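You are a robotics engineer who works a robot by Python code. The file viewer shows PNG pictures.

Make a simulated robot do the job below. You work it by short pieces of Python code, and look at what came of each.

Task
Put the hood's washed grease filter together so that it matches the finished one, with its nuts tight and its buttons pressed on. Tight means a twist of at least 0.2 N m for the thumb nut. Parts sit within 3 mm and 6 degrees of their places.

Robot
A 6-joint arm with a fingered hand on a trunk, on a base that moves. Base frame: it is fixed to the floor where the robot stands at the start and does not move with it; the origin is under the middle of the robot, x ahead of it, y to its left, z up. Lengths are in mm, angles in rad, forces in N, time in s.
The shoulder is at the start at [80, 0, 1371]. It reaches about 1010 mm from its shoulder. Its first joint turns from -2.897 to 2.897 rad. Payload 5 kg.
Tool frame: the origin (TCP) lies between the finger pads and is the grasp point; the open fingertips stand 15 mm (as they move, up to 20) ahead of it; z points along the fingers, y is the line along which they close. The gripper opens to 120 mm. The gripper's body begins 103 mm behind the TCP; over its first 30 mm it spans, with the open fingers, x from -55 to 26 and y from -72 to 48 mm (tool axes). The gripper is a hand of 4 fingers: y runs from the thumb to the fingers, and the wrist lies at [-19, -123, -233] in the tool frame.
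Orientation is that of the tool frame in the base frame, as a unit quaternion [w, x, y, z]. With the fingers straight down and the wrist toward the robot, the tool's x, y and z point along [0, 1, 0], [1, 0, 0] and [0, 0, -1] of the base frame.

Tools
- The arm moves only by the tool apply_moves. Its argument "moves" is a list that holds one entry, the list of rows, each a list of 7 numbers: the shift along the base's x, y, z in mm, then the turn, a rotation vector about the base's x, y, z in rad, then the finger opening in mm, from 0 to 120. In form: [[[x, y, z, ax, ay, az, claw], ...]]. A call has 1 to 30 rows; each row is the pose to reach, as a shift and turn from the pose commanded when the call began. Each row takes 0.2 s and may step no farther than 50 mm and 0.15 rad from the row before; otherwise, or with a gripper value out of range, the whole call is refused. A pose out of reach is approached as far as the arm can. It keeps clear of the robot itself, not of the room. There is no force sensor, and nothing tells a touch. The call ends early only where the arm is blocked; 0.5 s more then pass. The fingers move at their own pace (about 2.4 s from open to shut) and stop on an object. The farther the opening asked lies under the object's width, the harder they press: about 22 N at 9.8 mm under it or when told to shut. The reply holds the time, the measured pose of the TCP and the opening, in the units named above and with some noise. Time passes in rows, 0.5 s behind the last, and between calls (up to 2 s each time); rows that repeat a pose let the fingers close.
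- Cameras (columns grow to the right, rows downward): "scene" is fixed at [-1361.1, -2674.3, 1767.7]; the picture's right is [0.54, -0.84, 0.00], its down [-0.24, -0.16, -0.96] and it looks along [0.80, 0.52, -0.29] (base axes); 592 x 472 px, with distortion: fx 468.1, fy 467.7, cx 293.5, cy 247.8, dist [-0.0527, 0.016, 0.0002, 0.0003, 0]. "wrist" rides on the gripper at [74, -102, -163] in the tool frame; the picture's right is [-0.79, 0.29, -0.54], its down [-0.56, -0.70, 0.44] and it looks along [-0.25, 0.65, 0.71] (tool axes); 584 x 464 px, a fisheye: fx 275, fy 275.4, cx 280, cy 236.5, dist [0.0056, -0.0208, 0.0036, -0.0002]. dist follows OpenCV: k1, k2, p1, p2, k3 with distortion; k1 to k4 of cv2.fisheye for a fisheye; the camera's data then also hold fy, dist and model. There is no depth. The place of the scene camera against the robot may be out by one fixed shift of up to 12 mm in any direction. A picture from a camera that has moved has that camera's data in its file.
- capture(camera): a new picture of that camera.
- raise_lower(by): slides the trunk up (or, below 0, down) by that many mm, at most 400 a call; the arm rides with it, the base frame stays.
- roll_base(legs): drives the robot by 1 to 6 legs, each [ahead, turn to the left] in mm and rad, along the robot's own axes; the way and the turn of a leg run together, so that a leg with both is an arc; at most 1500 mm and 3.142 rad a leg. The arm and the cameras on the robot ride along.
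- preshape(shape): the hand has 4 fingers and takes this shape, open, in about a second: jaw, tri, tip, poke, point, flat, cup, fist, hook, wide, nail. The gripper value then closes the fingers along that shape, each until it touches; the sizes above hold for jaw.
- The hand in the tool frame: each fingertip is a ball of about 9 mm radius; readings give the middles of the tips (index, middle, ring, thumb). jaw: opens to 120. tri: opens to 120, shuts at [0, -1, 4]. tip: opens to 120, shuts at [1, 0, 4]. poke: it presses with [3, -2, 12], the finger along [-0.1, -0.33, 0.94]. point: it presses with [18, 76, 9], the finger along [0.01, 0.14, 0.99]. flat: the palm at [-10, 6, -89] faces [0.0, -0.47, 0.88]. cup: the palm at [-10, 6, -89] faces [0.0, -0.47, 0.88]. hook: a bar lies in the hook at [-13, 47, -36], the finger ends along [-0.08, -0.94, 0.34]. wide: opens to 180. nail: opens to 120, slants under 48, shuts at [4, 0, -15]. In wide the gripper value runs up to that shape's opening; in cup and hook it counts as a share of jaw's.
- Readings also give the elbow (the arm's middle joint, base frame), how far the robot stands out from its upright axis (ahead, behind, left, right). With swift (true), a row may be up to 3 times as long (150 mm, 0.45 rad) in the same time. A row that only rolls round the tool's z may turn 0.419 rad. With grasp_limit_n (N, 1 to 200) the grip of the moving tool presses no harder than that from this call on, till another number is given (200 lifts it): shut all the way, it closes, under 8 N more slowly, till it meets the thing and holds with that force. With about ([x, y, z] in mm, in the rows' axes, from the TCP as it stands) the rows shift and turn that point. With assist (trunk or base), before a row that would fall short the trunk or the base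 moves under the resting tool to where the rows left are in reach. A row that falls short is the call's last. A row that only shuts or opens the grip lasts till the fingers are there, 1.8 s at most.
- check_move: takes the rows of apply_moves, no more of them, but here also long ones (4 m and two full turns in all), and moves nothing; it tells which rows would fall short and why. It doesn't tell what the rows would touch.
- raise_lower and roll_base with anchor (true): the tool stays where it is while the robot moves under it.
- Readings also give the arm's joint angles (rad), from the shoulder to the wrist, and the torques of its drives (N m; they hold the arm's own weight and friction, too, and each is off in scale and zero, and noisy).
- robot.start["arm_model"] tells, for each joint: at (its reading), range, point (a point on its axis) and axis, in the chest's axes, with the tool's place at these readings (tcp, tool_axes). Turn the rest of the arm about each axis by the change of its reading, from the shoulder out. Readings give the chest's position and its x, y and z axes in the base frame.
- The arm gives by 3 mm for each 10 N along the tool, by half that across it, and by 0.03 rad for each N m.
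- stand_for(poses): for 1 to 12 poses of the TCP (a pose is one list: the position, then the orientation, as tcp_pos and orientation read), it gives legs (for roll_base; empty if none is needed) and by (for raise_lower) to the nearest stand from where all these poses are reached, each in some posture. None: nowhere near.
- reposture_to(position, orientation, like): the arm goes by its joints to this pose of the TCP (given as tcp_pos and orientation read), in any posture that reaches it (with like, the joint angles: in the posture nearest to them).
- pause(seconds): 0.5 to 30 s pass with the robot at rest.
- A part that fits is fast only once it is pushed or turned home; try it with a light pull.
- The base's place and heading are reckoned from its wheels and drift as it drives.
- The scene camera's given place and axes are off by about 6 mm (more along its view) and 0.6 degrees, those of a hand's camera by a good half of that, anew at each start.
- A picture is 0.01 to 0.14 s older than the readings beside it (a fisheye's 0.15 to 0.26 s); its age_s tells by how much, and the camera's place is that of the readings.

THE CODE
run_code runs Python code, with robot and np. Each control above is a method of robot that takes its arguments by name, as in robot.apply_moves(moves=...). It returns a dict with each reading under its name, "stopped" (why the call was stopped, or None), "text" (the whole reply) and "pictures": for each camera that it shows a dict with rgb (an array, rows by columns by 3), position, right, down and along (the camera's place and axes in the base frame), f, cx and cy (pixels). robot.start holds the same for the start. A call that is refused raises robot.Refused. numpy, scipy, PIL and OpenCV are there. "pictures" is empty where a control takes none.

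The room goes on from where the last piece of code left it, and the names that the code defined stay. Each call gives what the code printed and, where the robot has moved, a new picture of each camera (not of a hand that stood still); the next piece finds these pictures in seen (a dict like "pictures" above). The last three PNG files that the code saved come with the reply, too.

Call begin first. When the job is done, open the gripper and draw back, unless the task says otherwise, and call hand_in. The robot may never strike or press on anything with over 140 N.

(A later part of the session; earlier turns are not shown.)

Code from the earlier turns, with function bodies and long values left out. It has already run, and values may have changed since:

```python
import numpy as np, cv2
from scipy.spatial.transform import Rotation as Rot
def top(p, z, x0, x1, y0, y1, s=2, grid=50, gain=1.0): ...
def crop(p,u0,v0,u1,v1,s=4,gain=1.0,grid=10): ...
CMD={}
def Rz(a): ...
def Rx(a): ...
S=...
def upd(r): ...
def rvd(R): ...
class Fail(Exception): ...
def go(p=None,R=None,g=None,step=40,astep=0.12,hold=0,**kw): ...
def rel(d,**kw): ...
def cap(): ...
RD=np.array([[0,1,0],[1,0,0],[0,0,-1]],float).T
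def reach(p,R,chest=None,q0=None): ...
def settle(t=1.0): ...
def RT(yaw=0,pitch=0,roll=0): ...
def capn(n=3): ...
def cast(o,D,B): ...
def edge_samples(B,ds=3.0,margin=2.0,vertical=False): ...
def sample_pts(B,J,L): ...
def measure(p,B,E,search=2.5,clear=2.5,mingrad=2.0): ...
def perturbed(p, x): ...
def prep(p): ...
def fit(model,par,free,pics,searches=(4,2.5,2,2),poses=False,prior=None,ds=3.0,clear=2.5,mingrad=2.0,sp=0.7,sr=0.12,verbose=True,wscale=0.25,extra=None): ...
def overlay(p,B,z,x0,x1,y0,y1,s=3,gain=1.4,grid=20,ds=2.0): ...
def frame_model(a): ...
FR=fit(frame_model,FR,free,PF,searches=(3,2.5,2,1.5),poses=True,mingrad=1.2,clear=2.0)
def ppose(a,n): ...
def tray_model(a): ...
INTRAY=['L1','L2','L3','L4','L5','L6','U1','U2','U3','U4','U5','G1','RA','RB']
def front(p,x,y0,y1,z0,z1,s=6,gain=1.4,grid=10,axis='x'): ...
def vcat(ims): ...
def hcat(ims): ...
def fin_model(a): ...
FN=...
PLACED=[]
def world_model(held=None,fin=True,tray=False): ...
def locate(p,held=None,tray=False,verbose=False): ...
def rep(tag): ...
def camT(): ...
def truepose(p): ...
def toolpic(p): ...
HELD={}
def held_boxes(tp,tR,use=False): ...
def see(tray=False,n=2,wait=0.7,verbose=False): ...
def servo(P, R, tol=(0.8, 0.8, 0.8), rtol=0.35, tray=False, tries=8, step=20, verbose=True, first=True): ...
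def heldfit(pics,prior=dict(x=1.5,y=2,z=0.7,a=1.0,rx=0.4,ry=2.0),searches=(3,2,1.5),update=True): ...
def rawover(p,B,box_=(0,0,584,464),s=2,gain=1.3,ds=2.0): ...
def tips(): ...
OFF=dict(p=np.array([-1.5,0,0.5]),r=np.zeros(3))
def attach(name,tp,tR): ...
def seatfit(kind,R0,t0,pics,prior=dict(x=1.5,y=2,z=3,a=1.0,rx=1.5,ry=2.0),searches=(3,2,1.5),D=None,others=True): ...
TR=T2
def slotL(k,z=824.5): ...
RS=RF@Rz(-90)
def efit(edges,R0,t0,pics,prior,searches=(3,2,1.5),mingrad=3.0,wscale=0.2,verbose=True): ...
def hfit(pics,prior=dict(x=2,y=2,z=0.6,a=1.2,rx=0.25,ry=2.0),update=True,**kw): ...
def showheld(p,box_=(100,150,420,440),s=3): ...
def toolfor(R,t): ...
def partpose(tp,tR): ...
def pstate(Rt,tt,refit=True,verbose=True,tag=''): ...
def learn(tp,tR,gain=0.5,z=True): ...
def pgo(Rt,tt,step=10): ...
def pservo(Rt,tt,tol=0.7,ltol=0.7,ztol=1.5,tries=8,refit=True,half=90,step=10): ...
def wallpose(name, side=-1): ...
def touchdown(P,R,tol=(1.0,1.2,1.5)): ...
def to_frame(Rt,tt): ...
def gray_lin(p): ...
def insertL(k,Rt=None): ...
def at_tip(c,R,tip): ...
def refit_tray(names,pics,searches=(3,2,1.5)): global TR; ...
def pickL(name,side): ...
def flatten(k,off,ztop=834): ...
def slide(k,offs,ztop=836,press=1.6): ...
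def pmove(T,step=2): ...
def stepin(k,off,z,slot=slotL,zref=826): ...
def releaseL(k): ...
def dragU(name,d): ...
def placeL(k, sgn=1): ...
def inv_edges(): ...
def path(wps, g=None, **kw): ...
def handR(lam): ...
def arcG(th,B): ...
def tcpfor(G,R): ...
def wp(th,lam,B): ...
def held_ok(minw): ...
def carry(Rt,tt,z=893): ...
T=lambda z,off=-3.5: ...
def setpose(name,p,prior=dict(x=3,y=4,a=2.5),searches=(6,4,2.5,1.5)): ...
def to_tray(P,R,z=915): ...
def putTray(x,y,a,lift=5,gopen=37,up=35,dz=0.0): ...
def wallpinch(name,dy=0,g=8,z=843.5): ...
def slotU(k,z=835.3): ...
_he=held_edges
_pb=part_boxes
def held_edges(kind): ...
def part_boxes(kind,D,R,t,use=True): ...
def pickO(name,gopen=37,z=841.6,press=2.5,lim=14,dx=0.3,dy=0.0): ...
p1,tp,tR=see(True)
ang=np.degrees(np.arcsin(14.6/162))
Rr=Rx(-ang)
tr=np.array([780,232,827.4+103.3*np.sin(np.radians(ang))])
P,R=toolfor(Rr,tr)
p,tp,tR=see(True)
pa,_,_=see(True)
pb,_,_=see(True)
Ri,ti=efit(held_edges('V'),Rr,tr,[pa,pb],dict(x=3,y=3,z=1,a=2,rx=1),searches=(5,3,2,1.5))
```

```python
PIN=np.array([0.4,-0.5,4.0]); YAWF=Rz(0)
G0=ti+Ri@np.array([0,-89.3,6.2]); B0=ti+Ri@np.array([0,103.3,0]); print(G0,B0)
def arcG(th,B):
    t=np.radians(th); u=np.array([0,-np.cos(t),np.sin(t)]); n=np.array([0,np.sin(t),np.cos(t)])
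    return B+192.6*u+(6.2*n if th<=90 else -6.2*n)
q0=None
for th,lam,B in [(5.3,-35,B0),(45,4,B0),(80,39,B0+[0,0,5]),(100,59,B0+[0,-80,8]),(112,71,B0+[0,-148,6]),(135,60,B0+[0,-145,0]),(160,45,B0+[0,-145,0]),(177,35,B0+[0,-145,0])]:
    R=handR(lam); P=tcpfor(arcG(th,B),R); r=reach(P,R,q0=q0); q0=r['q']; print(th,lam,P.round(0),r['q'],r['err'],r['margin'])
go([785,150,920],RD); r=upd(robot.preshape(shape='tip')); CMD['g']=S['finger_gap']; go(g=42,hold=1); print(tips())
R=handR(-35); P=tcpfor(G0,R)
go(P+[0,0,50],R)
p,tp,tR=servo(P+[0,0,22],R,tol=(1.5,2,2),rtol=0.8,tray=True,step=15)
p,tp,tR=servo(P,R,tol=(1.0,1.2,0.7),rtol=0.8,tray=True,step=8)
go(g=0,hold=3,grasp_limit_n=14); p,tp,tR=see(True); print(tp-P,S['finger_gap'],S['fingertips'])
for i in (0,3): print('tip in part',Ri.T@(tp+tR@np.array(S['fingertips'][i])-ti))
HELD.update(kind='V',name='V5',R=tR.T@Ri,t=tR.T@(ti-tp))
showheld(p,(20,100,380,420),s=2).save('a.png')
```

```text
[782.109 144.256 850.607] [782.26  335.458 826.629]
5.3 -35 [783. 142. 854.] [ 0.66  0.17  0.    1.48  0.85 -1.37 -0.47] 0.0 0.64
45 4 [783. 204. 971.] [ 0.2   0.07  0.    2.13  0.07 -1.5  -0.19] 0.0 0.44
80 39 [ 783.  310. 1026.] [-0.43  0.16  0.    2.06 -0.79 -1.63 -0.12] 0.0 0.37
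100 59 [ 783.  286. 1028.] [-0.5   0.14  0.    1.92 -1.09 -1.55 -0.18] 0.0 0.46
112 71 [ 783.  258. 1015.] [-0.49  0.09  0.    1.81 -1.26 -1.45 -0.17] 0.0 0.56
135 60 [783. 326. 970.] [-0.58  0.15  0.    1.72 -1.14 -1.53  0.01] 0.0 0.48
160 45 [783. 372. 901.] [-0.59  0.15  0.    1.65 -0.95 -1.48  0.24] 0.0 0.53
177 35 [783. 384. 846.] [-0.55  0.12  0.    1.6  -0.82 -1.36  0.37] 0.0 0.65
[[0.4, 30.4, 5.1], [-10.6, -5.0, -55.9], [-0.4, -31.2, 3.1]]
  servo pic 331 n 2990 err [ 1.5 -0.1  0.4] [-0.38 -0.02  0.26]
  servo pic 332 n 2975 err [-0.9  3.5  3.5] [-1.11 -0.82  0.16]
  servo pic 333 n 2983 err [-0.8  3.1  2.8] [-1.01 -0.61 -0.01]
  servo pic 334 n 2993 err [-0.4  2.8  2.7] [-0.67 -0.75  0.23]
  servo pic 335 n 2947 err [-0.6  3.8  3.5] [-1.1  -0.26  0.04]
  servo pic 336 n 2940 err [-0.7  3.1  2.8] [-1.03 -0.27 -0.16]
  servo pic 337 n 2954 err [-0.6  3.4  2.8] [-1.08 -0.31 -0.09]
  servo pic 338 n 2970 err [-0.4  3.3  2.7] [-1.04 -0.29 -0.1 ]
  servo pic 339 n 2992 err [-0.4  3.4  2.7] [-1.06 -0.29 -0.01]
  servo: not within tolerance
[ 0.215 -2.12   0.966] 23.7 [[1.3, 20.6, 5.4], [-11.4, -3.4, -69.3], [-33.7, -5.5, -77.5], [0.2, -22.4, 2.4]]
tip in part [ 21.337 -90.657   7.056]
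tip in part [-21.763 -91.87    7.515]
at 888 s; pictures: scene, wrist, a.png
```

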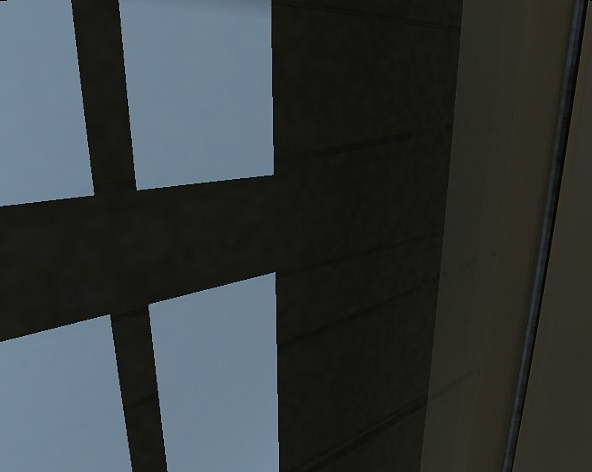

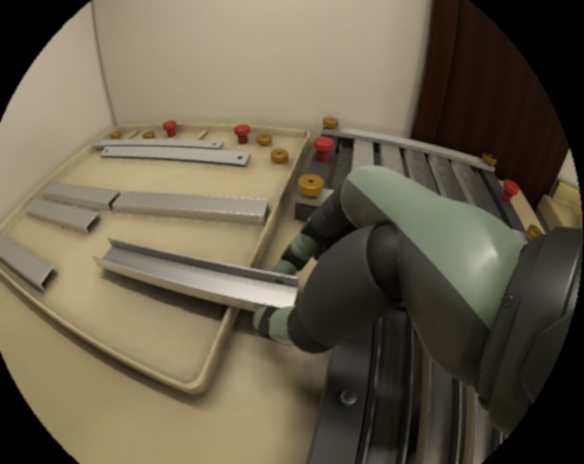

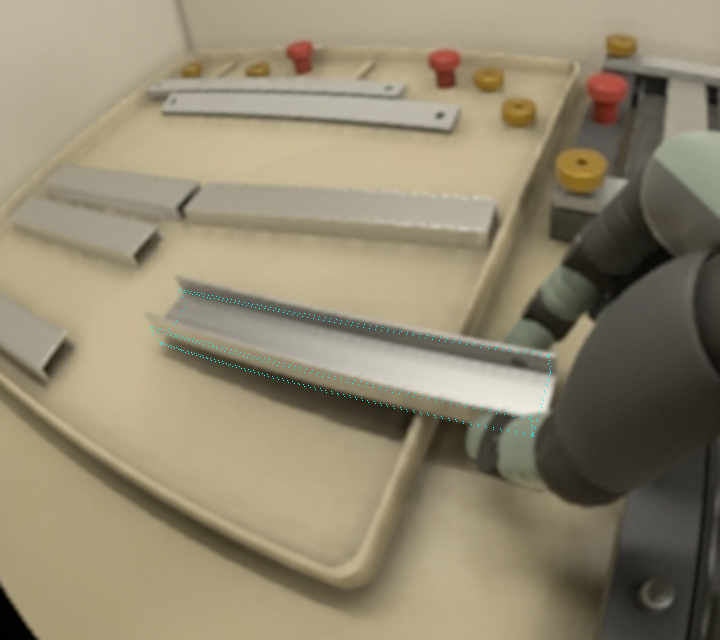

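```python
OFF['p']=np.array([-2.,0.8,1.0]); OFF['r']=np.array([0.002,0.003,0.002])
print(tp-CMD['p'],rvd(tR@CMD['R'].T),S['joint torques'])
HELD['R']=HELD['R']@Rx(2.5); HELD['t']=HELD['t']+tR.T@np.array([0,-3,2.5])
hfit([p],prior=dict(x=1.5,y=4,z=3,a=1.5,rx=2,ry=3),searches=(5,3,2,1.5))
print('  tips in part',[(HELD['R'].T@(np.array(S['fingertips'][i])-HELD['t'])).round(1) for i in (0,3)]); print(partpose(tp,tR)[1],rvd(partpose(tp,tR)[0]))
for i in (1,2): print(tp+tR@np.array(S['fingertips'][i]))
hcat([showheld(p,(60,180,380,380),s=2),rawover(p,frame_model(FR),(280,280,520,464),2,ds=4)]).save('a.png')
```

```text
[-4.285  0.88   3.266] [-0.434 -0.067  0.032] [1.56, 15.04, 0.46, 7.08, 0.86, 0.72, 0.33]
  efit x=0.8(1.1) y=0.4(2.8) z=2.3(1.5) a=0.0(0.8) rx=0.8(1.1) ry=0.8(1.4) | edges [(4, 0.5), (95, -0.0), (114, -0.0), (11, -0.0), (5, 0.1), None, (5, 0.2), None]
  tips in part [array([ 20.4, -87.4,   7.8]), array([-22.7, -88.6,   7.7])]
[782.938 230.066 840.984] [-2.025  0.847 -0.016]
[776.054  90.232 904.371]
[773.336  67.39  898.065]
at 888 s; pictures: a.png
```

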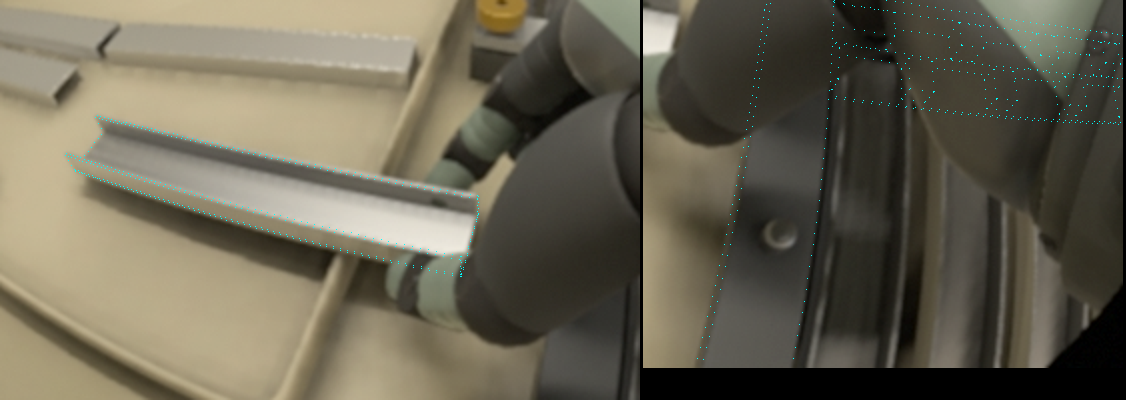

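```python
B0=B0+[0,-2,0]
def wp(th,lam,B):
    R=handR(lam); return (tcpfor(arcG(th,B),R)-OFF['p'],R,30,0.14)
path([wp(th,-35+th-5.9,B0+[0,0,2+max(0,(th-40)/8)]) for th in (9,14,19,26,33,40,47,54,61,68,75,82)]+[wp(90,49,B0+[0,-25,8]),wp(100,59,B0+[0,-80,8]),wp(112,71,B0+[0,-143,7])])
held_ok(36); settle(0.5); p=capn(2); prep(p); print(S['fingertips'])
showheld(p,(20,100,380,420),s=2).save('a.png')
```

```text
[[1.3, 20.6, 5.4], [-11.4, -3.4, -69.3], [-32.6, -4.7, -78.1], [0.1, -24.1, 2.5]]
at 893 s; pictures: scene, wrist, a.png
```

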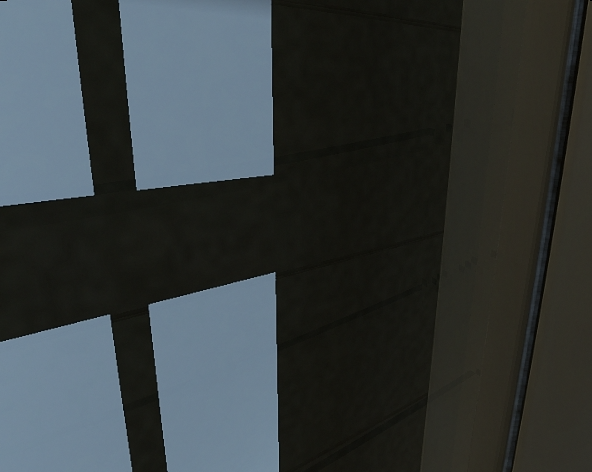

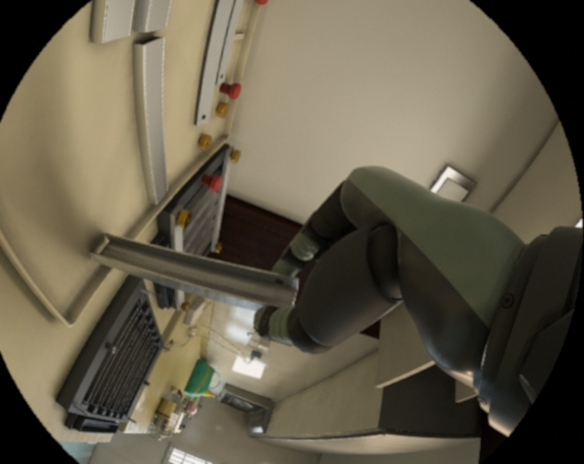

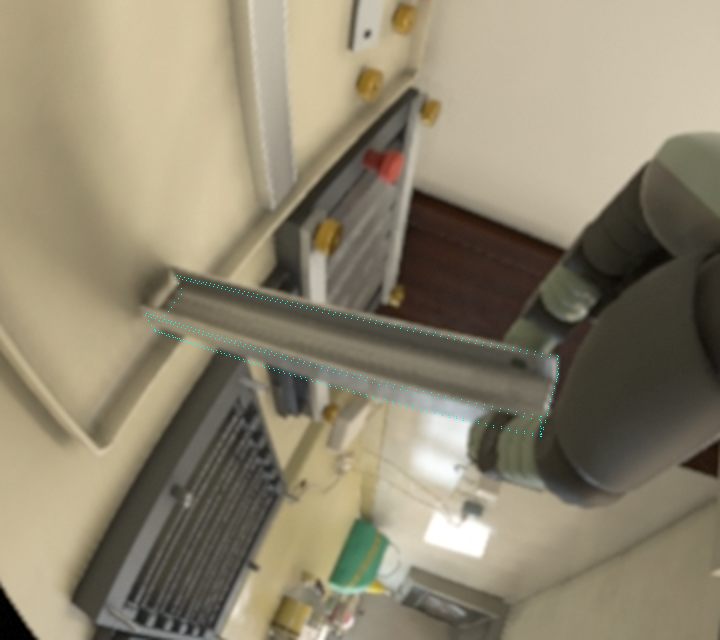

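```python
B1=B0+[0,-141,-1]
path([wp(th,71-(th-112)*36/66,B1+[0,min((th-112)*0.1,3),0]) for th in (114,118,123,129,136,143,150,156,162,167,171,174,176.5)])
print(S['fingertips'])
go(g=40,hold=2); HELD.clear(); rel([0,0,15],step=5); rel([0,0,45],step=15)
go([800,290,900],RD); r=upd(robot.preshape(shape='tri')); CMD['g']=S['finger_gap']; go(g=37,hold=1)
pa,_,_=see(True)
top(pa,839.4,690,920,160,480,s=3,grid=20).save('a.png')
```

```text
[[1.8, 17.1, 3.7], [-11.4, -3.4, -69.3], [-32.6, -4.7, -78.1], [0.8, -21.7, 3.2]]
at 905 s; pictures: scene, wrist, a.png
```

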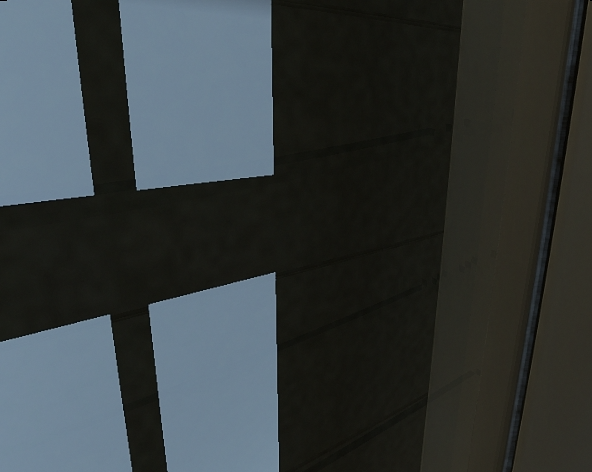

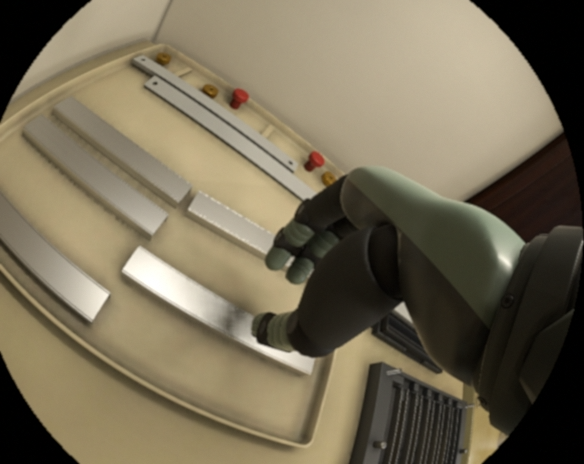

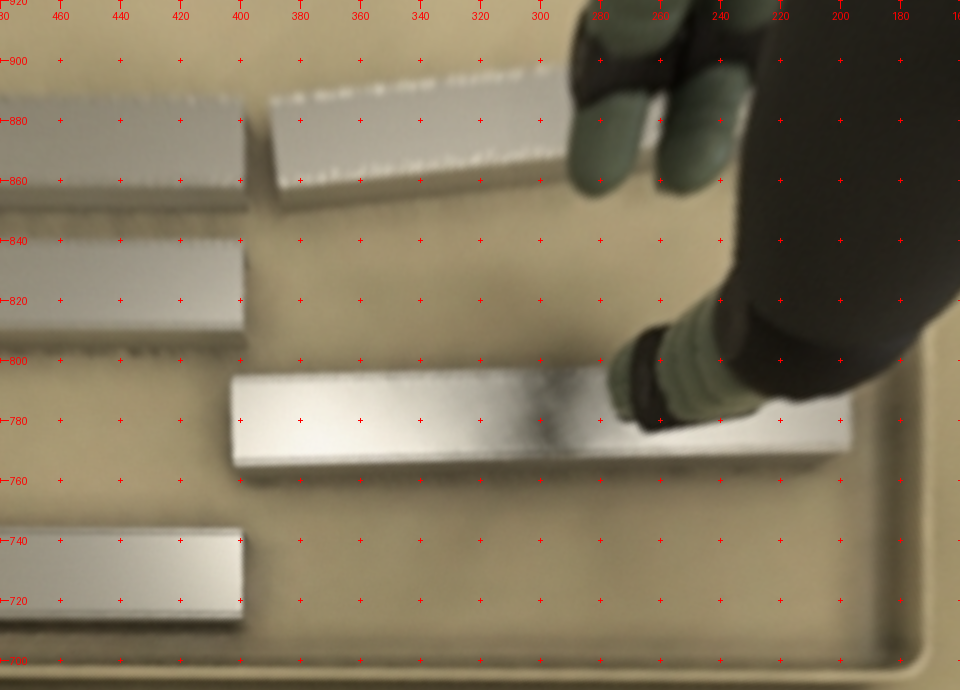

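```python
TR.update(U5x=782.5,U5y=300,U5a=1.5); INTRAY.append('U5'); setpose('U5',pa)
def pickO(name,gopen=37,z=841.0,press=1.5,lim=14,dx=0.8,dy=0.0,pitch=0.5):
    kind=name[0]; go(g=gopen,hold=1)
    def pp():
        R=RT(TR[name+'a'],pitch); return np.array([TR[name+'x'],TR[name+'y'],z])+Rz(TR[name+'a'])@np.array([dx,dy,0]),R
    P,R=pp(); to_tray(P,R,z=900)
    p,tp,tR=servo(P+[0,0,18],R,tol=(1.5,1.5,2),rtol=0.8,tray=True,verbose=False,tries=4)
    setpose(name,p,dict(x=2,y=2,a=1.5),(3,2,1.5)); P,R=pp()
    p,tp,tR=servo(P+[0,0,4],R,tol=(1.0,1.2,1.5),rtol=0.7,tray=True,step=8,tries=3); t2=S['joint torques']
    go(CMD['p']+[0,0,P[2]-tp[2]-press],step=2); p,tp,tR=see(True); print('  down',(tp-P).round(1),(tp-CMD['p']).round(1),tips(),np.subtract(S['joint torques'],t2).round(1))
    go(g=0,hold=3,grasp_limit_n=lim); p,tp,tR=see(True); print('  closed',(tp-P).round(1),(tp-CMD['p']).round(1),S['finger_gap'],tips(),np.subtract(S['joint torques'],t2).round(1))
    held_ok(38); attach(name,tp,tR); t=np.array(tips())
    HELD['t'][1]=((t[0,1]+t[1,1])/2+t[2,1])/2+0.3
    hfit([p],prior=dict(x=2.5,y=1.5,a=2.5),searches=(5,3,2,1.5)); tipsin()
    return p
def tipsin():
    v=np.array([(HELD['R'].T@(np.array(t)-HELD['t'])).round(1) for t in tips()]); print('  tips in part',v.tolist()); return v
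p=pickO('U5')
rel([0,0,8],step=3); p1,tp,tR=see(True); print(tips()); hfit([p1],update=False,prior=dict(x=1,y=1,z=2,a=1.5,rx=1.5,ry=4))
for i in range(3):
    path([(CMD['p']+[0,-15,0],None,15,0.1),(CMD['p']+[0,15,0],None,30,0.1),(CMD['p'],None,15,0.1)]); settle(3); print(S['finger_gap'],tips())
p2,tp,tR=see(True); hfit([p2],update=False,prior=dict(x=1,y=1,z=2,a=1.5,rx=1.5,ry=4))
hcat([showheld(q,(120,180,400,420),2) for q in (p,p2)]).save('a.png')
```

```text
efit x=-0.2(0.1) y=-0.4(0.3) a=-0.1(0.1) | edges [(37, -1.2), (135, -0.1), (74, 0.1), (17, -0.1), (12, 0.2), (4, -0.2), (3, 1.0)]
U5 [782.3 299.6 827.4] 1.4
  efit x=-0.1(0.2) y=-0.1(0.3) a=-0.0(0.1) | edges [(47, -0.9), (74, -0.0), (67, 0.1), (17, -0.0), (15, 0.4), (4, 0.1), (4, 0.3)]
U5 [782.2 299.5 827.4] 1.4
  servo pic 344 n 2954 err [-0.3 -0.1  0.8] [-0.09  0.07  0.04]
  down [-0.2 -0.6 -0. ] [-2.6  0.3  3.6] [[11.1, 26.6, 4.5], [-11.3, 27.7, 3.7], [0.2, -28.1, 3.0]] [ 1.2 -1.1 -0.3 -1.2 -0.2 -0.3  0. ]
  closed [-0.4 -1.  -0.1] [-2.9 -0.1  3.5] 26.3 [[11.5, 21.1, 4.2], [-12.3, 20.8, 4.1], [0.2, -23.0, 3.4]] [ 0.7 -1.  -0.2 -1.3 -0.  -0.  -0. ]
  efit x=-0.1(0.1) y=-0.2(0.3) a=0.3(0.1) | edges [(75, -0.3), (81, -0.1), (54, 0.2), (17, 0.0), (17, -1.0), (2, -0.9), (5, 0.0)]
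  tips in part [[22.0, 10.7, 9.1], [21.7, -13.1, 9.2], [-22.1, -0.5, 10.3]]
[[12.5, 20.5, 4.8], [-12.3, 20.8, 4.1], [0.2, -23.0, 3.4]]
  efit x=-0.9(0.5) y=-0.2(0.3) z=0.9(0.6) a=-0.1(0.3) rx=0.1(0.5) ry=1.8(0.7) | edges [(77, 0.2), (81, -0.1), (55, -0.1), (17, 0.0), (17, -0.1), (4, -0.6), (4, 1.0)]
24.9 [[11.1, 20.4, 5.6], [-12.3, 20.8, 4.1], [0.2, -23.0, 3.4]]
24.4 [[11.1, 20.4, 5.6], [-10.8, 21.4, 4.7], [-0.1, -23.0, 3.3]]
24.5 [[11.9, 20.5, 5.3], [-10.9, 21.3, 4.4], [1.5, -22.7, 3.3]]
  efit x=-1.2(0.5) y=0.4(0.3) z=0.8(0.6) a=-0.3(0.3) rx=0.9(0.5) ry=1.4(0.7) | edges [(78, 0.2), (79, -0.1), (54, -0.1), (17, 0.1), (17, -0.1), (4, -0.6), (3, 1.1)]
at 929 s; pictures: scene, wrist, a.png
```

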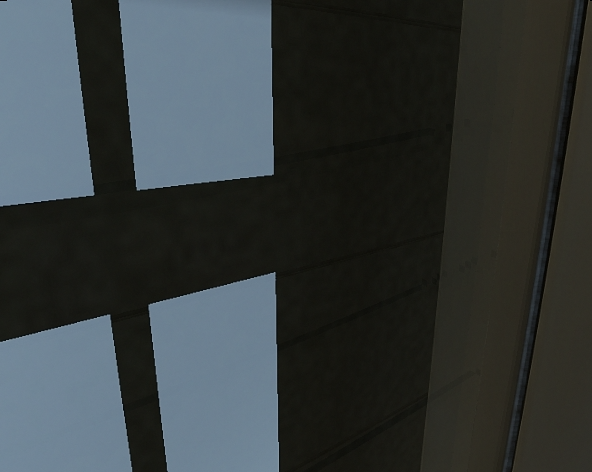

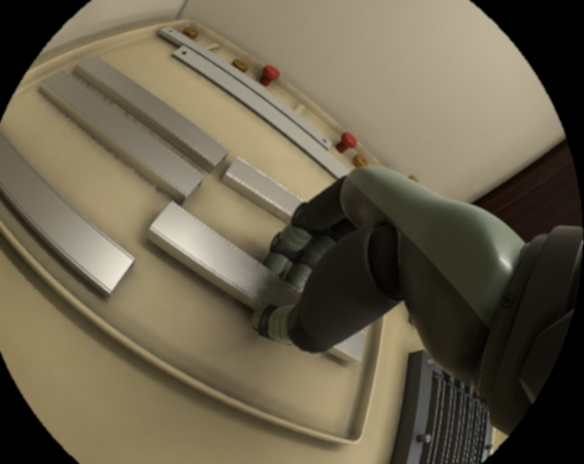

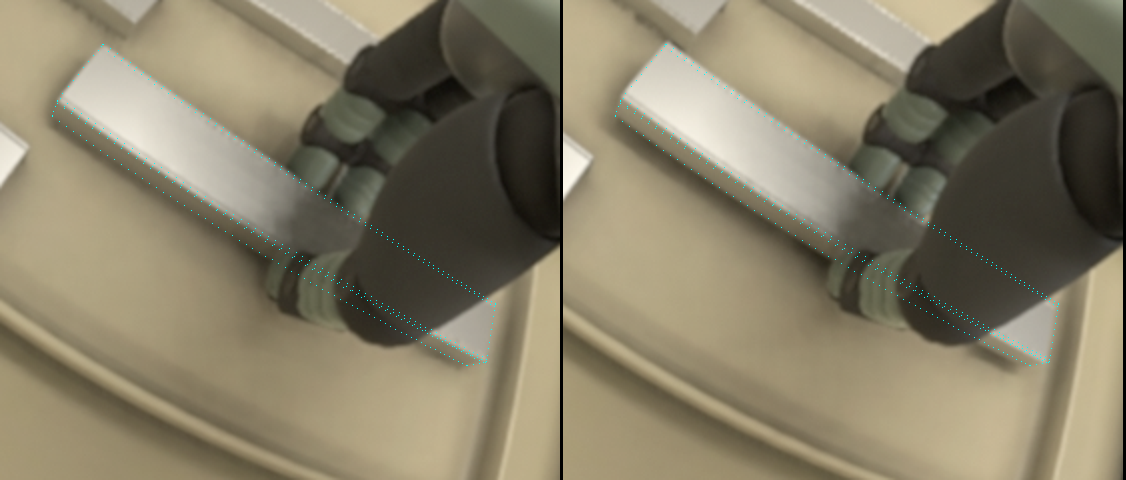

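```python
def carry(Rt,tt,z=896,minw=38):
    P,R=toolfor(Rt,tt)
    path([(CMD['p']+[0,0,10],None,5,0.1),(CMD['p']*[1,1,0]+[0,0,z],None,15,0.1),([775,130,z],Rz(45)@R,28,0.09),([P[0],P[1],z],R,28,0.09),(P-OFF['p'],Rot.from_rotvec(-OFF['r']).as_matrix()@R,12,0.1)])
    held_ok(minw)
carry(RS,slotU(-2,860))
p,tp,tR=see(); hfit([p]); tipsin()
def framecheck(pics):
    Bf=[b for b in fin_model(FN)]
    a=fit(lambda a: frame_model(a)+Bf,FR,['x','y','yaw'],pics,searches=(3,2,1.5),poses=True,mingrad=1.5,clear=2.0,wscale=0.3); return a
framecheck([pb]); framecheck([pa]); framecheck([p])
```

```text
  efit x=-0.6(0.3) y=-0.7(0.3) z=0.8(0.4) a=0.1(0.2) rx=-0.0(0.2) ry=0.2(0.7) | edges [(77, 0.4), (81, -0.1), (56, -0.3), (17, 0.1), (17, -0.3), (3, 0.0), (5, 0.7)]
  tips in part [[22.4, 10.7, 7.8], [22.7, -11.1, 8.2], [-21.9, -0.4, 9.0]]
n [975] mad 0.30 x=715.7(0.2) y=-70.5(0.5) yaw=0.6(0.1)
n [736] mad 0.27 x=715.7(0.4) y=-70.2(0.8) yaw=0.6(0.2)
n [860] mad 0.35 x=716.1(0.2) y=-69.2(0.4) yaw=0.5(0.1)
at 936 s; pictures: scene, wrist
```

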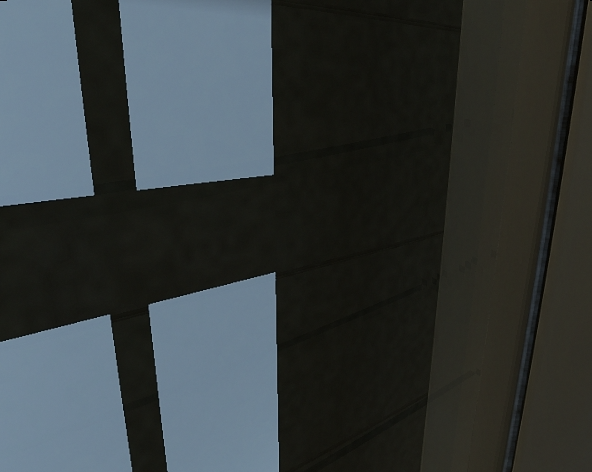

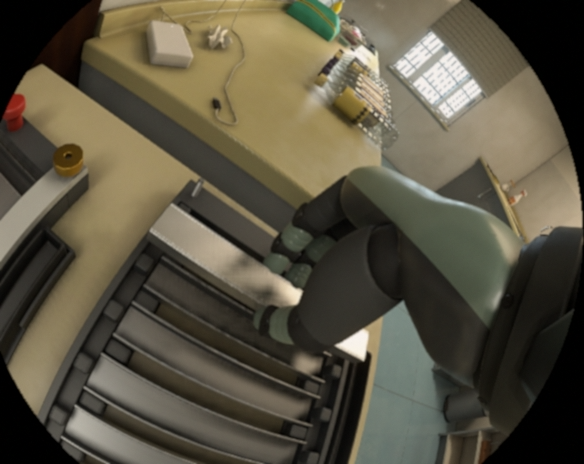

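```python
HELD['t']=HELD['t']+HELD['R']@np.array([0.3,0,-0.5])
p,tp,tR,e,er=pstate(RS,slotU(-2,860)); learn(tp,tR)
p,tp,tR,ok=pservo(RS,slotU(-2,849),tol=1.0,ltol=0.5,step=6)
for z in (844,841):
    p,e,er=stepin(-2,0,z,slot=slotU,zref=835.3)
    if e[2]>z-835.3+1.6: break
crop(p,110,150,400,400,3,1.3,0).save('b.png')
```

```text
pic 350 n 460 z 860.7 err(across,along,up) [1.7 0.6 0.7] rot [ 0.55  0.33 -0.1 ] true-cmd [-1.5 -1.2  2.2] inhand [-0.  0. -0.]
   pic 351 n 464 z 849.2 err(across,along,up) [0.6 0.1 0.2] rot [-0.16  0.1  -0.07] true-cmd [-1.9 -0.8  2.2] inhand [0.  0.1 0.1]
   pic 352 n 469 z 843.0 err(across,along,up) [0.5 0.4 7.7] rot [-0.13  0.24  0.61] true-cmd [-1.6 -1.   1.1] inhand [0.1 0.  0.6]
      19.01 [8.43, -1.07, 0.54]
   pic 353 n 469 z 840.9 err(across,along,up) [0.3 0.1 5.6] rot [-0.13  0.18  0.53] true-cmd [-1.9 -0.8  2. ] inhand [ 0.  0. -0.]
      19.24 [8.29, -0.94, 0.58]
at 941 s; pictures: scene, wrist, b.png
```

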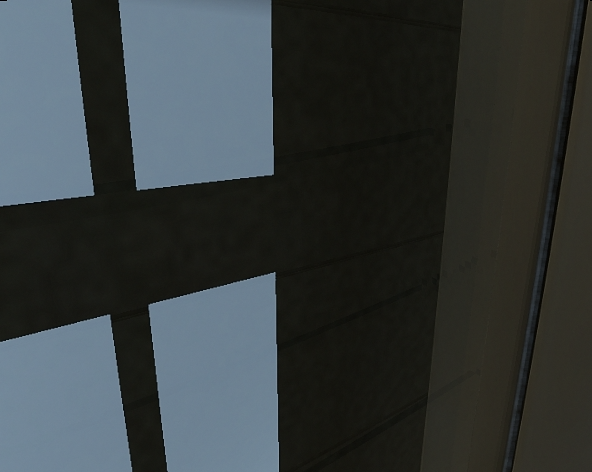

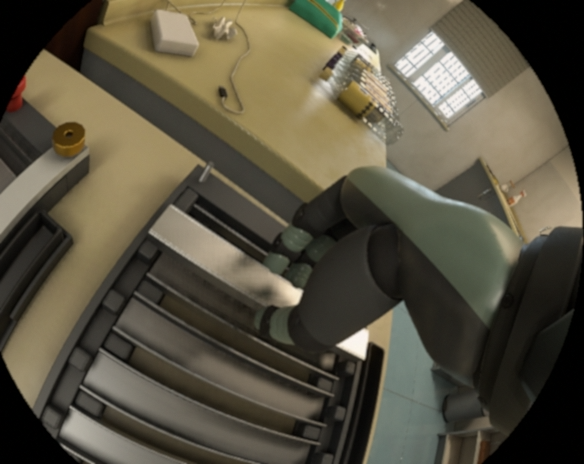

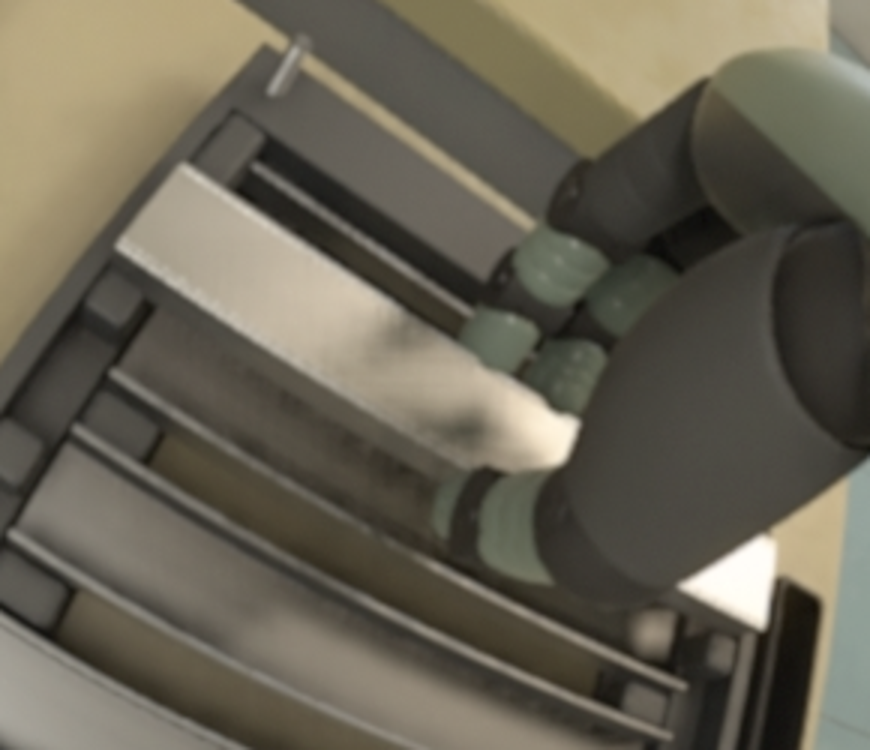

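```python
for z in (838,835.3):
    p,e,er=stepin(-2,0,z,slot=slotU,zref=835.3)
    if abs(efit.x[3])>0.8: raise Fail()
def releaseU(k,g=34):
    go(g=g,hold=2); HELD.clear(); rel([0,0,12],step=4); rel([0,0,28],step=15)
    PLACED.append(('U',RS,slotU(k,835.3))); pa,_,_=see()
    efit(held_edges('U'),RS,slotU(k,835.3),[pa],dict(x=1,y=1,a=1)); efit(held_edges('U'),RS,slotU(k,835.3),[pa],dict(x=1,y=1,a=0.5,z=2,rx=1.5)); return pa
pa=releaseU(-2)
rawover(pa,part_boxes('U',dict(TR,th=1.5),RS,slotU(-2,835.3)),(110,170,400,420),3,ds=6).save('b.png')
```

```text
pic 354 n 478 z 836.3 err(across,along,up) [0.5 0.4 1. ] rot [-0.13  0.22  0.39] true-cmd [-1.6 -1.1  0.4] inhand [-0.   0.  -0.2]
      18.33 [7.76, -1.04, 0.53]
   pic 355 n 472 z 834.8 err(across,along,up) [-0.1 -0.2 -0.5] rot [-0.11  0.11 -0.17] true-cmd [-2.4 -0.4  1.7] inhand [ 0.1  0.2 -0.5]
      17.96 [8.26, -0.96, 0.45]
  efit x=-0.4(0.2) y=-0.2(0.3) a=0.0(0.2) | edges [(43, 0.4), (84, 0.2), (75, -0.3), (17, -0.1), (8, 0.6), (5, -1.0), (3, 1.1)]
  efit x=-0.5(0.4) y=-0.3(0.3) z=0.3(0.8) a=0.3(0.3) rx=0.7(0.6) | edges [(43, 0.3), (84, 0.2), (75, -0.2), (17, -0.1), (8, 0.2), (5, -0.9), (5, 1.0)]
at 948 s; pictures: scene, wrist, b.png
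```

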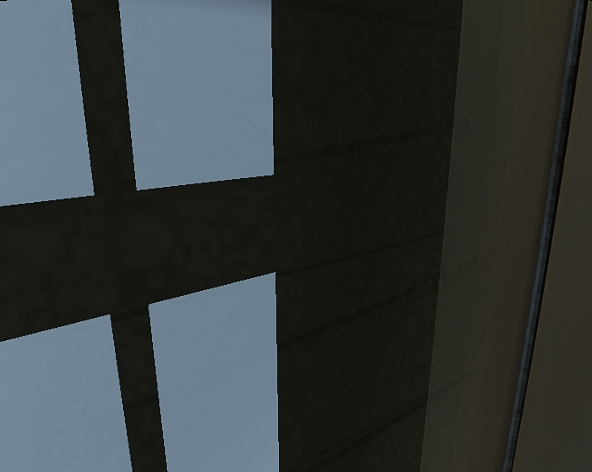

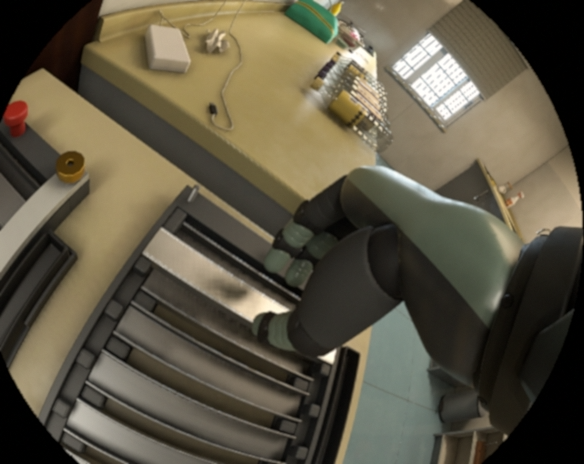

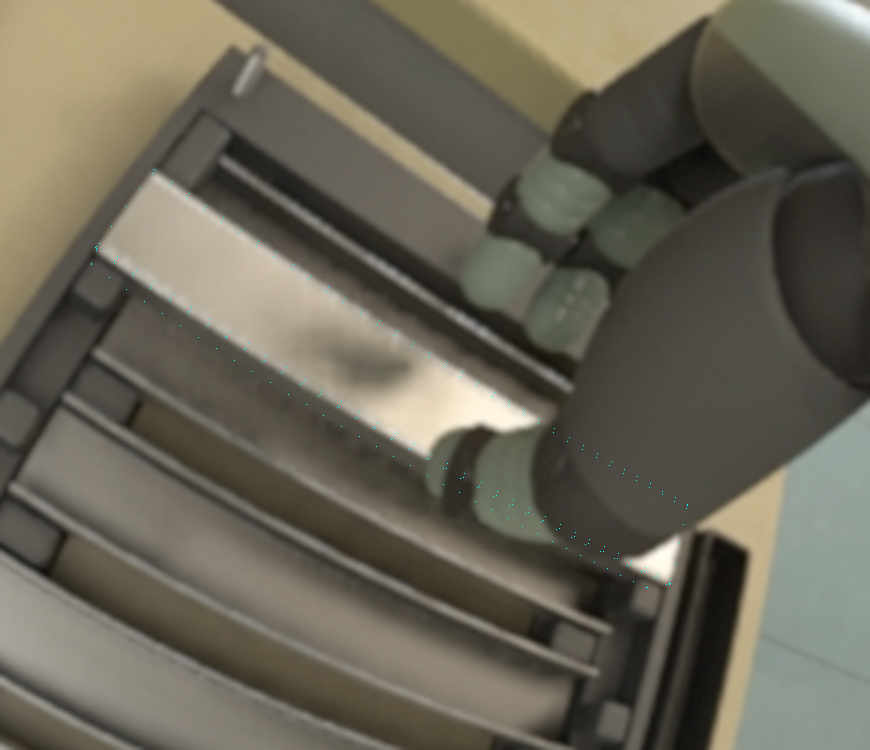

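```python
HP2=dict(x=1.5,y=1.0,a=1.5)
def fetch(name,k,**kw):
    p=pickO(name,**kw); v=tipsin()
    if v[:2,2].max()>11 or v[2,2]>11.3: print('shallow'); raise Fail()
    rel([0,0,7],step=3.5); p1,tp,tR=see(True); held_ok(41); hfit([p1],prior=HP2)
    carry(RS,slotU(k,860),minw=41); p,tp,tR=see(); hfit([p],prior=HP2); tipsin(); learn(tp,tR)
    return pservo(RS,slotU(k,849),tol=1.0,ltol=0.5,step=6)
def lowerU(k,zs=(844,841,838,835.3)):
    for z in zs:
        p,e,er=stepin(k,0,z,slot=slotU,zref=835.3); o=(truepose(p)[0]-CMD['p'])[2]
        if (o>3.2 and z>836) or abs(efit.x[3])>0.9: print('contact?'); return p,False
    return p,True
p,tp,tR,ok=fetch('U1',0)
if ok:
    p,ok=lowerU(0)
    if ok: p=releaseU(0)
crop(p,110,150,400,420,2,1.3,0).save('b.png')
```

```text
efit x=0.0(0.2) y=-0.0(0.3) a=-0.0(0.1) | edges [(49, 0.7), (78, 0.0), (65, -0.1), (17, 0.0), (17, -0.0), (5, 0.4), (3, 1.1)]
U1 [884.  286.2 827.4] 6.4
  servo pic 359 n 2069 err [-0.4 -0.3  0.2] [-0.2  -0.1   0.16]
  down [ 0.3 -0.8 -0. ] [-2.5  0.7  3.3] [[11.9, 27.4, 4.8], [-11.4, 27.7, 5.9], [0.5, -27.6, 3.3]] [-0.  -1.4 -0.9 -1.   0.  -0.4 -0.1]
  closed [-0.1 -0.7  0.2] [-2.9  0.8  3.5] 25.0 [[11.4, 19.8, 3.3], [-12.0, 19.8, 5.5], [0.4, -23.7, 3.0]] [-0.7 -0.9 -1.   0.1 -0.  -0.  -0.2]
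  efit x=-0.2(0.1) y=0.0(0.2) a=-0.6(0.1) | edges [(53, 0.8), (81, 0.0), (57, -0.1), (17, 0.1), (17, -0.1), (4, -0.6), (4, 1.0)]
  tips in part [[21.6, 11.0, 10.3], [21.9, -12.4, 8.1], [-21.8, -0.7, 11.1]]
  tips in part [[21.6, 11.0, 10.3], [21.9, -12.4, 8.1], [-21.8, -0.7, 11.1]]
  efit x=0.0(0.1) y=0.3(0.3) a=-0.3(0.1) | edges [(77, 0.3), (81, -0.1), (58, -0.2), (17, -0.1), (17, 0.6), (5, -0.5), (5, 1.0)]
  efit x=0.5(0.1) y=-0.4(0.3) a=0.7(0.1) | edges [(77, 0.9), (81, -0.1), (56, -0.4), (17, -0.2), (17, 0.5), (5, -0.2), (5, 1.0)]
  tips in part [[21.1, 10.9, 10.3], [21.3, -12.5, 8.1], [-22.3, -0.5, 11.1]]
   pic 364 n 692 z 848.5 err(across,along,up) [ 1.1  0.9 -0.5] rot [ 0.32 -0.15 -1.28] true-cmd [-2.3 -0.7  1.4] inhand [ 0.1  0.3 -1.3]
   pic 365 n 680 z 849.2 err(across,along,up) [0.3 0.1 0.2] rot [-0.11  0.12 -0.32] true-cmd [-2.7 -0.7  1.8] inhand [-0.1  0.2 -0. ]
   pic 366 n 695 z 843.8 err(across,along,up) [-0.9 -0.1  8.5] rot [-0.08  0.19 -0.04] true-cmd [-2.8  0.5  1.5] inhand [0.1 0.1 0.3]
      16.6 [7.85, -1.11, 0.51]
   pic 367 n 700 z 841.0 err(across,along,up) [0.1 0.9 5.7] rot [-0.04  0.12 -0.68] true-cmd [-1.8 -0.5  1.7] inhand [ 0.1  0.1 -0.6]
      15.26 [8.09, -0.98, 0.28]
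   pic 368 n 686 z 837.5 err(across,along,up) [0.6 0.6 2.2] rot [-0.01  0.13 -0.66] true-cmd [-2.1 -0.9  1.2] inhand [ 0.1  0.  -0.3]
      16.12 [8.05, -0.96, 0.39]
   pic 369 n 684 z 834.6 err(across,along,up) [-0.1  0.1 -0.7] rot [-0.04  0.13 -0.12] true-cmd [-2.2 -0.5  1. ] inhand [-0.  -0.3  0.5]
      15.8 [7.34, -0.83, 0.57]
  efit x=-1.0(0.1) y=-0.0(0.3) a=0.0(0.1) | edges [(62, 0.4), (89, 0.2), (75, -0.2), (17, -0.1), (11, 0.8), (5, -1.0), (3, 1.2)]
  efit x=-0.9(0.4) y=-0.1(0.3) z=-0.2(0.7) a=0.3(0.3) rx=0.6(0.6) | edges [(60, 0.4), (88, 0.1), (75, -0.2), (17, -0.0), (10, 0.1), (5, -0.9), (4, 1.0)]
at 982 s; pictures: scene, wrist, b.png
```

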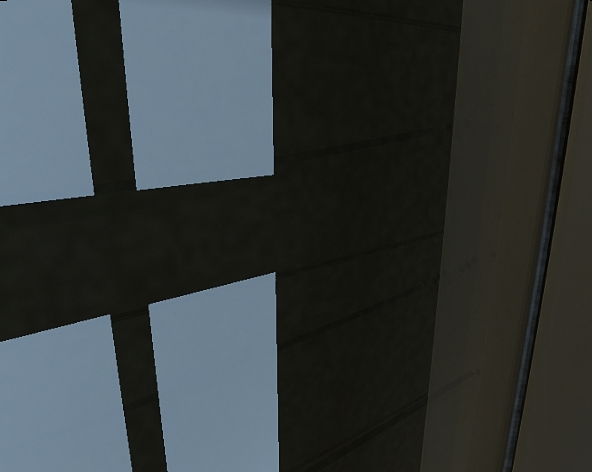

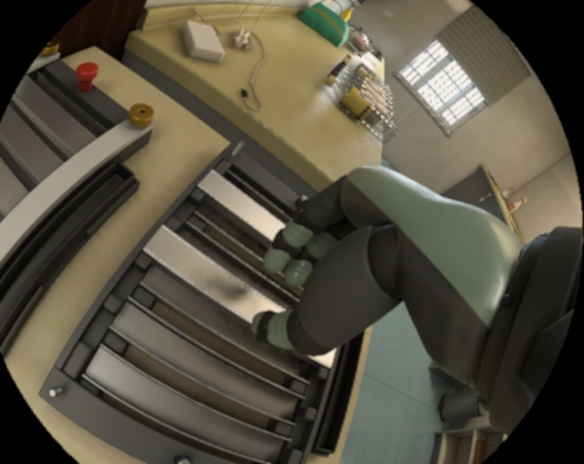

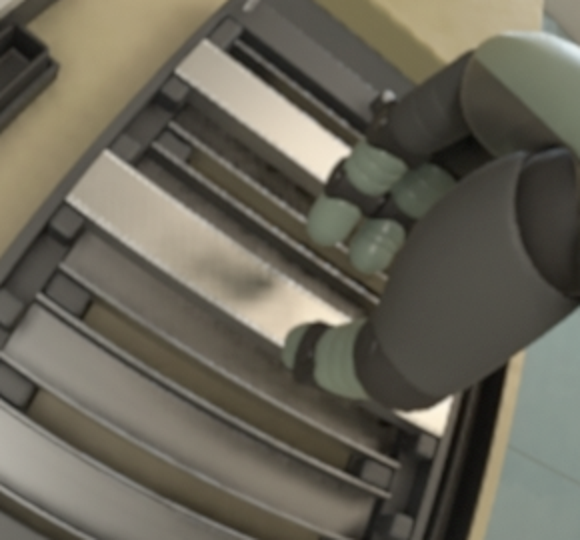

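```python
go(g=45,hold=1); R=RT(-0.4,0); P=np.array([849.6-31.5,502,848.0]); to_tray(P,R,z=905)
p,tp,tR=servo(P+[0,0,12],R,tol=(0.8,2,2),rtol=0.8,tray=True,tries=4); print(tips())
go(CMD['p']+[0,0,P[2]-tp[2]],step=3); p,tp,tR=see(True); print((tp-P).round(1),(tp-CMD['p']).round(1))
INTRAY.remove('U3'); rel([-17,0,0],step=4); rel([3,0,4],step=3); rel([0,0,24],step=12)
TR['U3x']-=16; INTRAY.append('U3'); p,tp,tR=see(True); setpose('U3',p); setpose('U4',p)
overlay(p,tray_model(TR),839.4,690,920,380,640,s=2.5).save('a.png')
```

```text
servo pic 371 n 1649 err [ 0.6  1.7 -1. ] [0.16 0.24 0.08]
[[12.2, 31.6, 4.3], [-10.8, 31.1, 4.8], [-0.4, -32.4, 4.2]]
[0.7 2.1 0.5] [-1.9  1.7  1.2]
  efit x=0.1(0.2) y=-0.0(0.3) a=-0.1(0.2) | edges [(12, 0.3), (56, 0.1), (69, -0.1), (17, -0.1), (8, 0.5), (4, -0.7), (4, 0.5)]
U3 [809.7 502.1 827.4] -0.5
  efit x=0.1(0.6) y=0.1(0.4) a=0.3(0.5) | edges [(50, 0.7), (57, -0.0), (44, -0.4), (16, 0.0), None, (4, -0.4), None]
U4 [873.8 502.1 827.4] -0.0
at 995 s; pictures: scene, wrist, a.png
```

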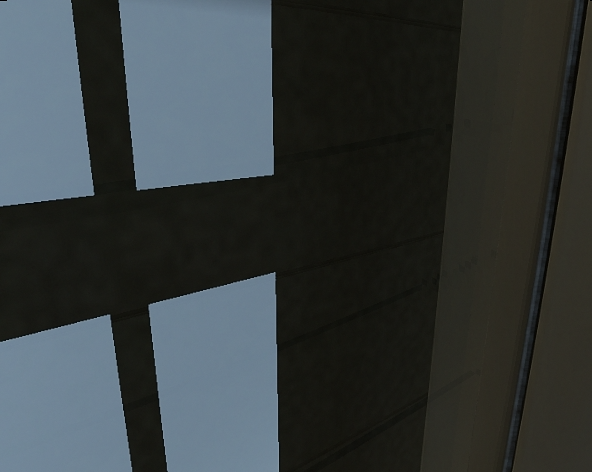

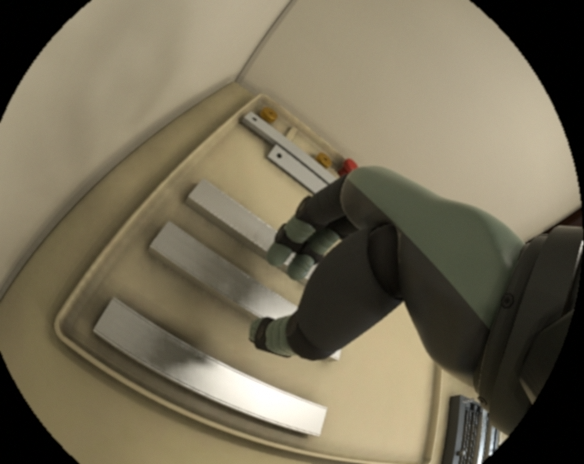

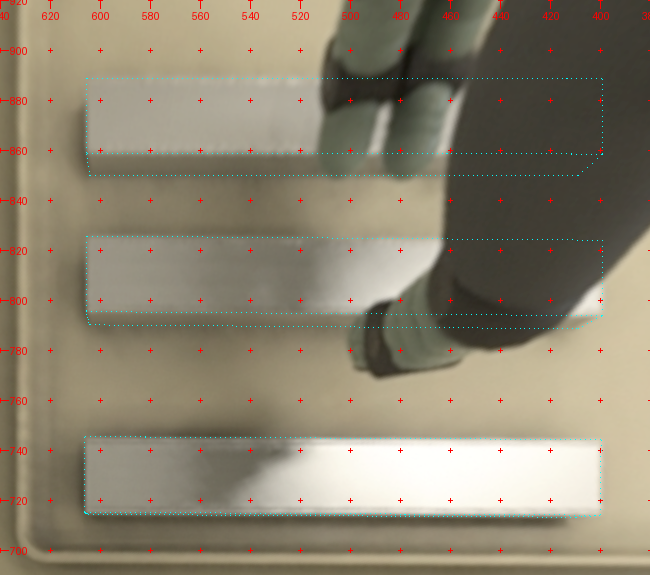

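```python
go(g=39,hold=1); R=RT(-0.4,0); P=np.array([706.8+29.5,502.8,851.5]); to_tray(P,R,z=890)
p,tp,tR=servo(P+[0,0,8],R,tol=(0.8,2,2),rtol=0.8,tray=True,tries=4); print(tips())
go(CMD['p']+[0,0,P[2]-tp[2]],step=3); p,tp,tR=see(True); print((tp-P).round(1),(tp-CMD['p']).round(1))
INTRAY.remove('U2'); path([(CMD['p']+[5,0,-2],None,2.5,0.1),(CMD['p']+[12,0,-3.5],None,3,0.1)]); rel([-2,0,5],step=3); rel([0,0,24],step=12)
TR['U2x']+=12; INTRAY.append('U2'); p,tp,tR=see(True); setpose('U2',p)
overlay(p,tray_model(TR),839.4,690,920,380,640,s=2.5).save('a.png')
```

```text
servo pic 374 n 1360 err [-0.6 -0.3  1.3] [-0.12  0.3   0.08]
[[10.1, 28.0, 5.5], [-11.2, 29.4, 5.7], [0.5, -30.2, 3.2]]
[ 0.6  0.9 -0.4] [-1.6  1.5  2. ]
  efit x=0.1(0.2) y=0.3(0.3) a=0.8(0.1) | edges [(88, -0.2), (77, 0.3), (72, -0.0), (17, -0.1), (12, 0.4), (5, -0.6), (3, 0.4)]
U2 [741.8 503.1 827.4] 0.5
at 1004 s; pictures: scene, wrist, a.png
```

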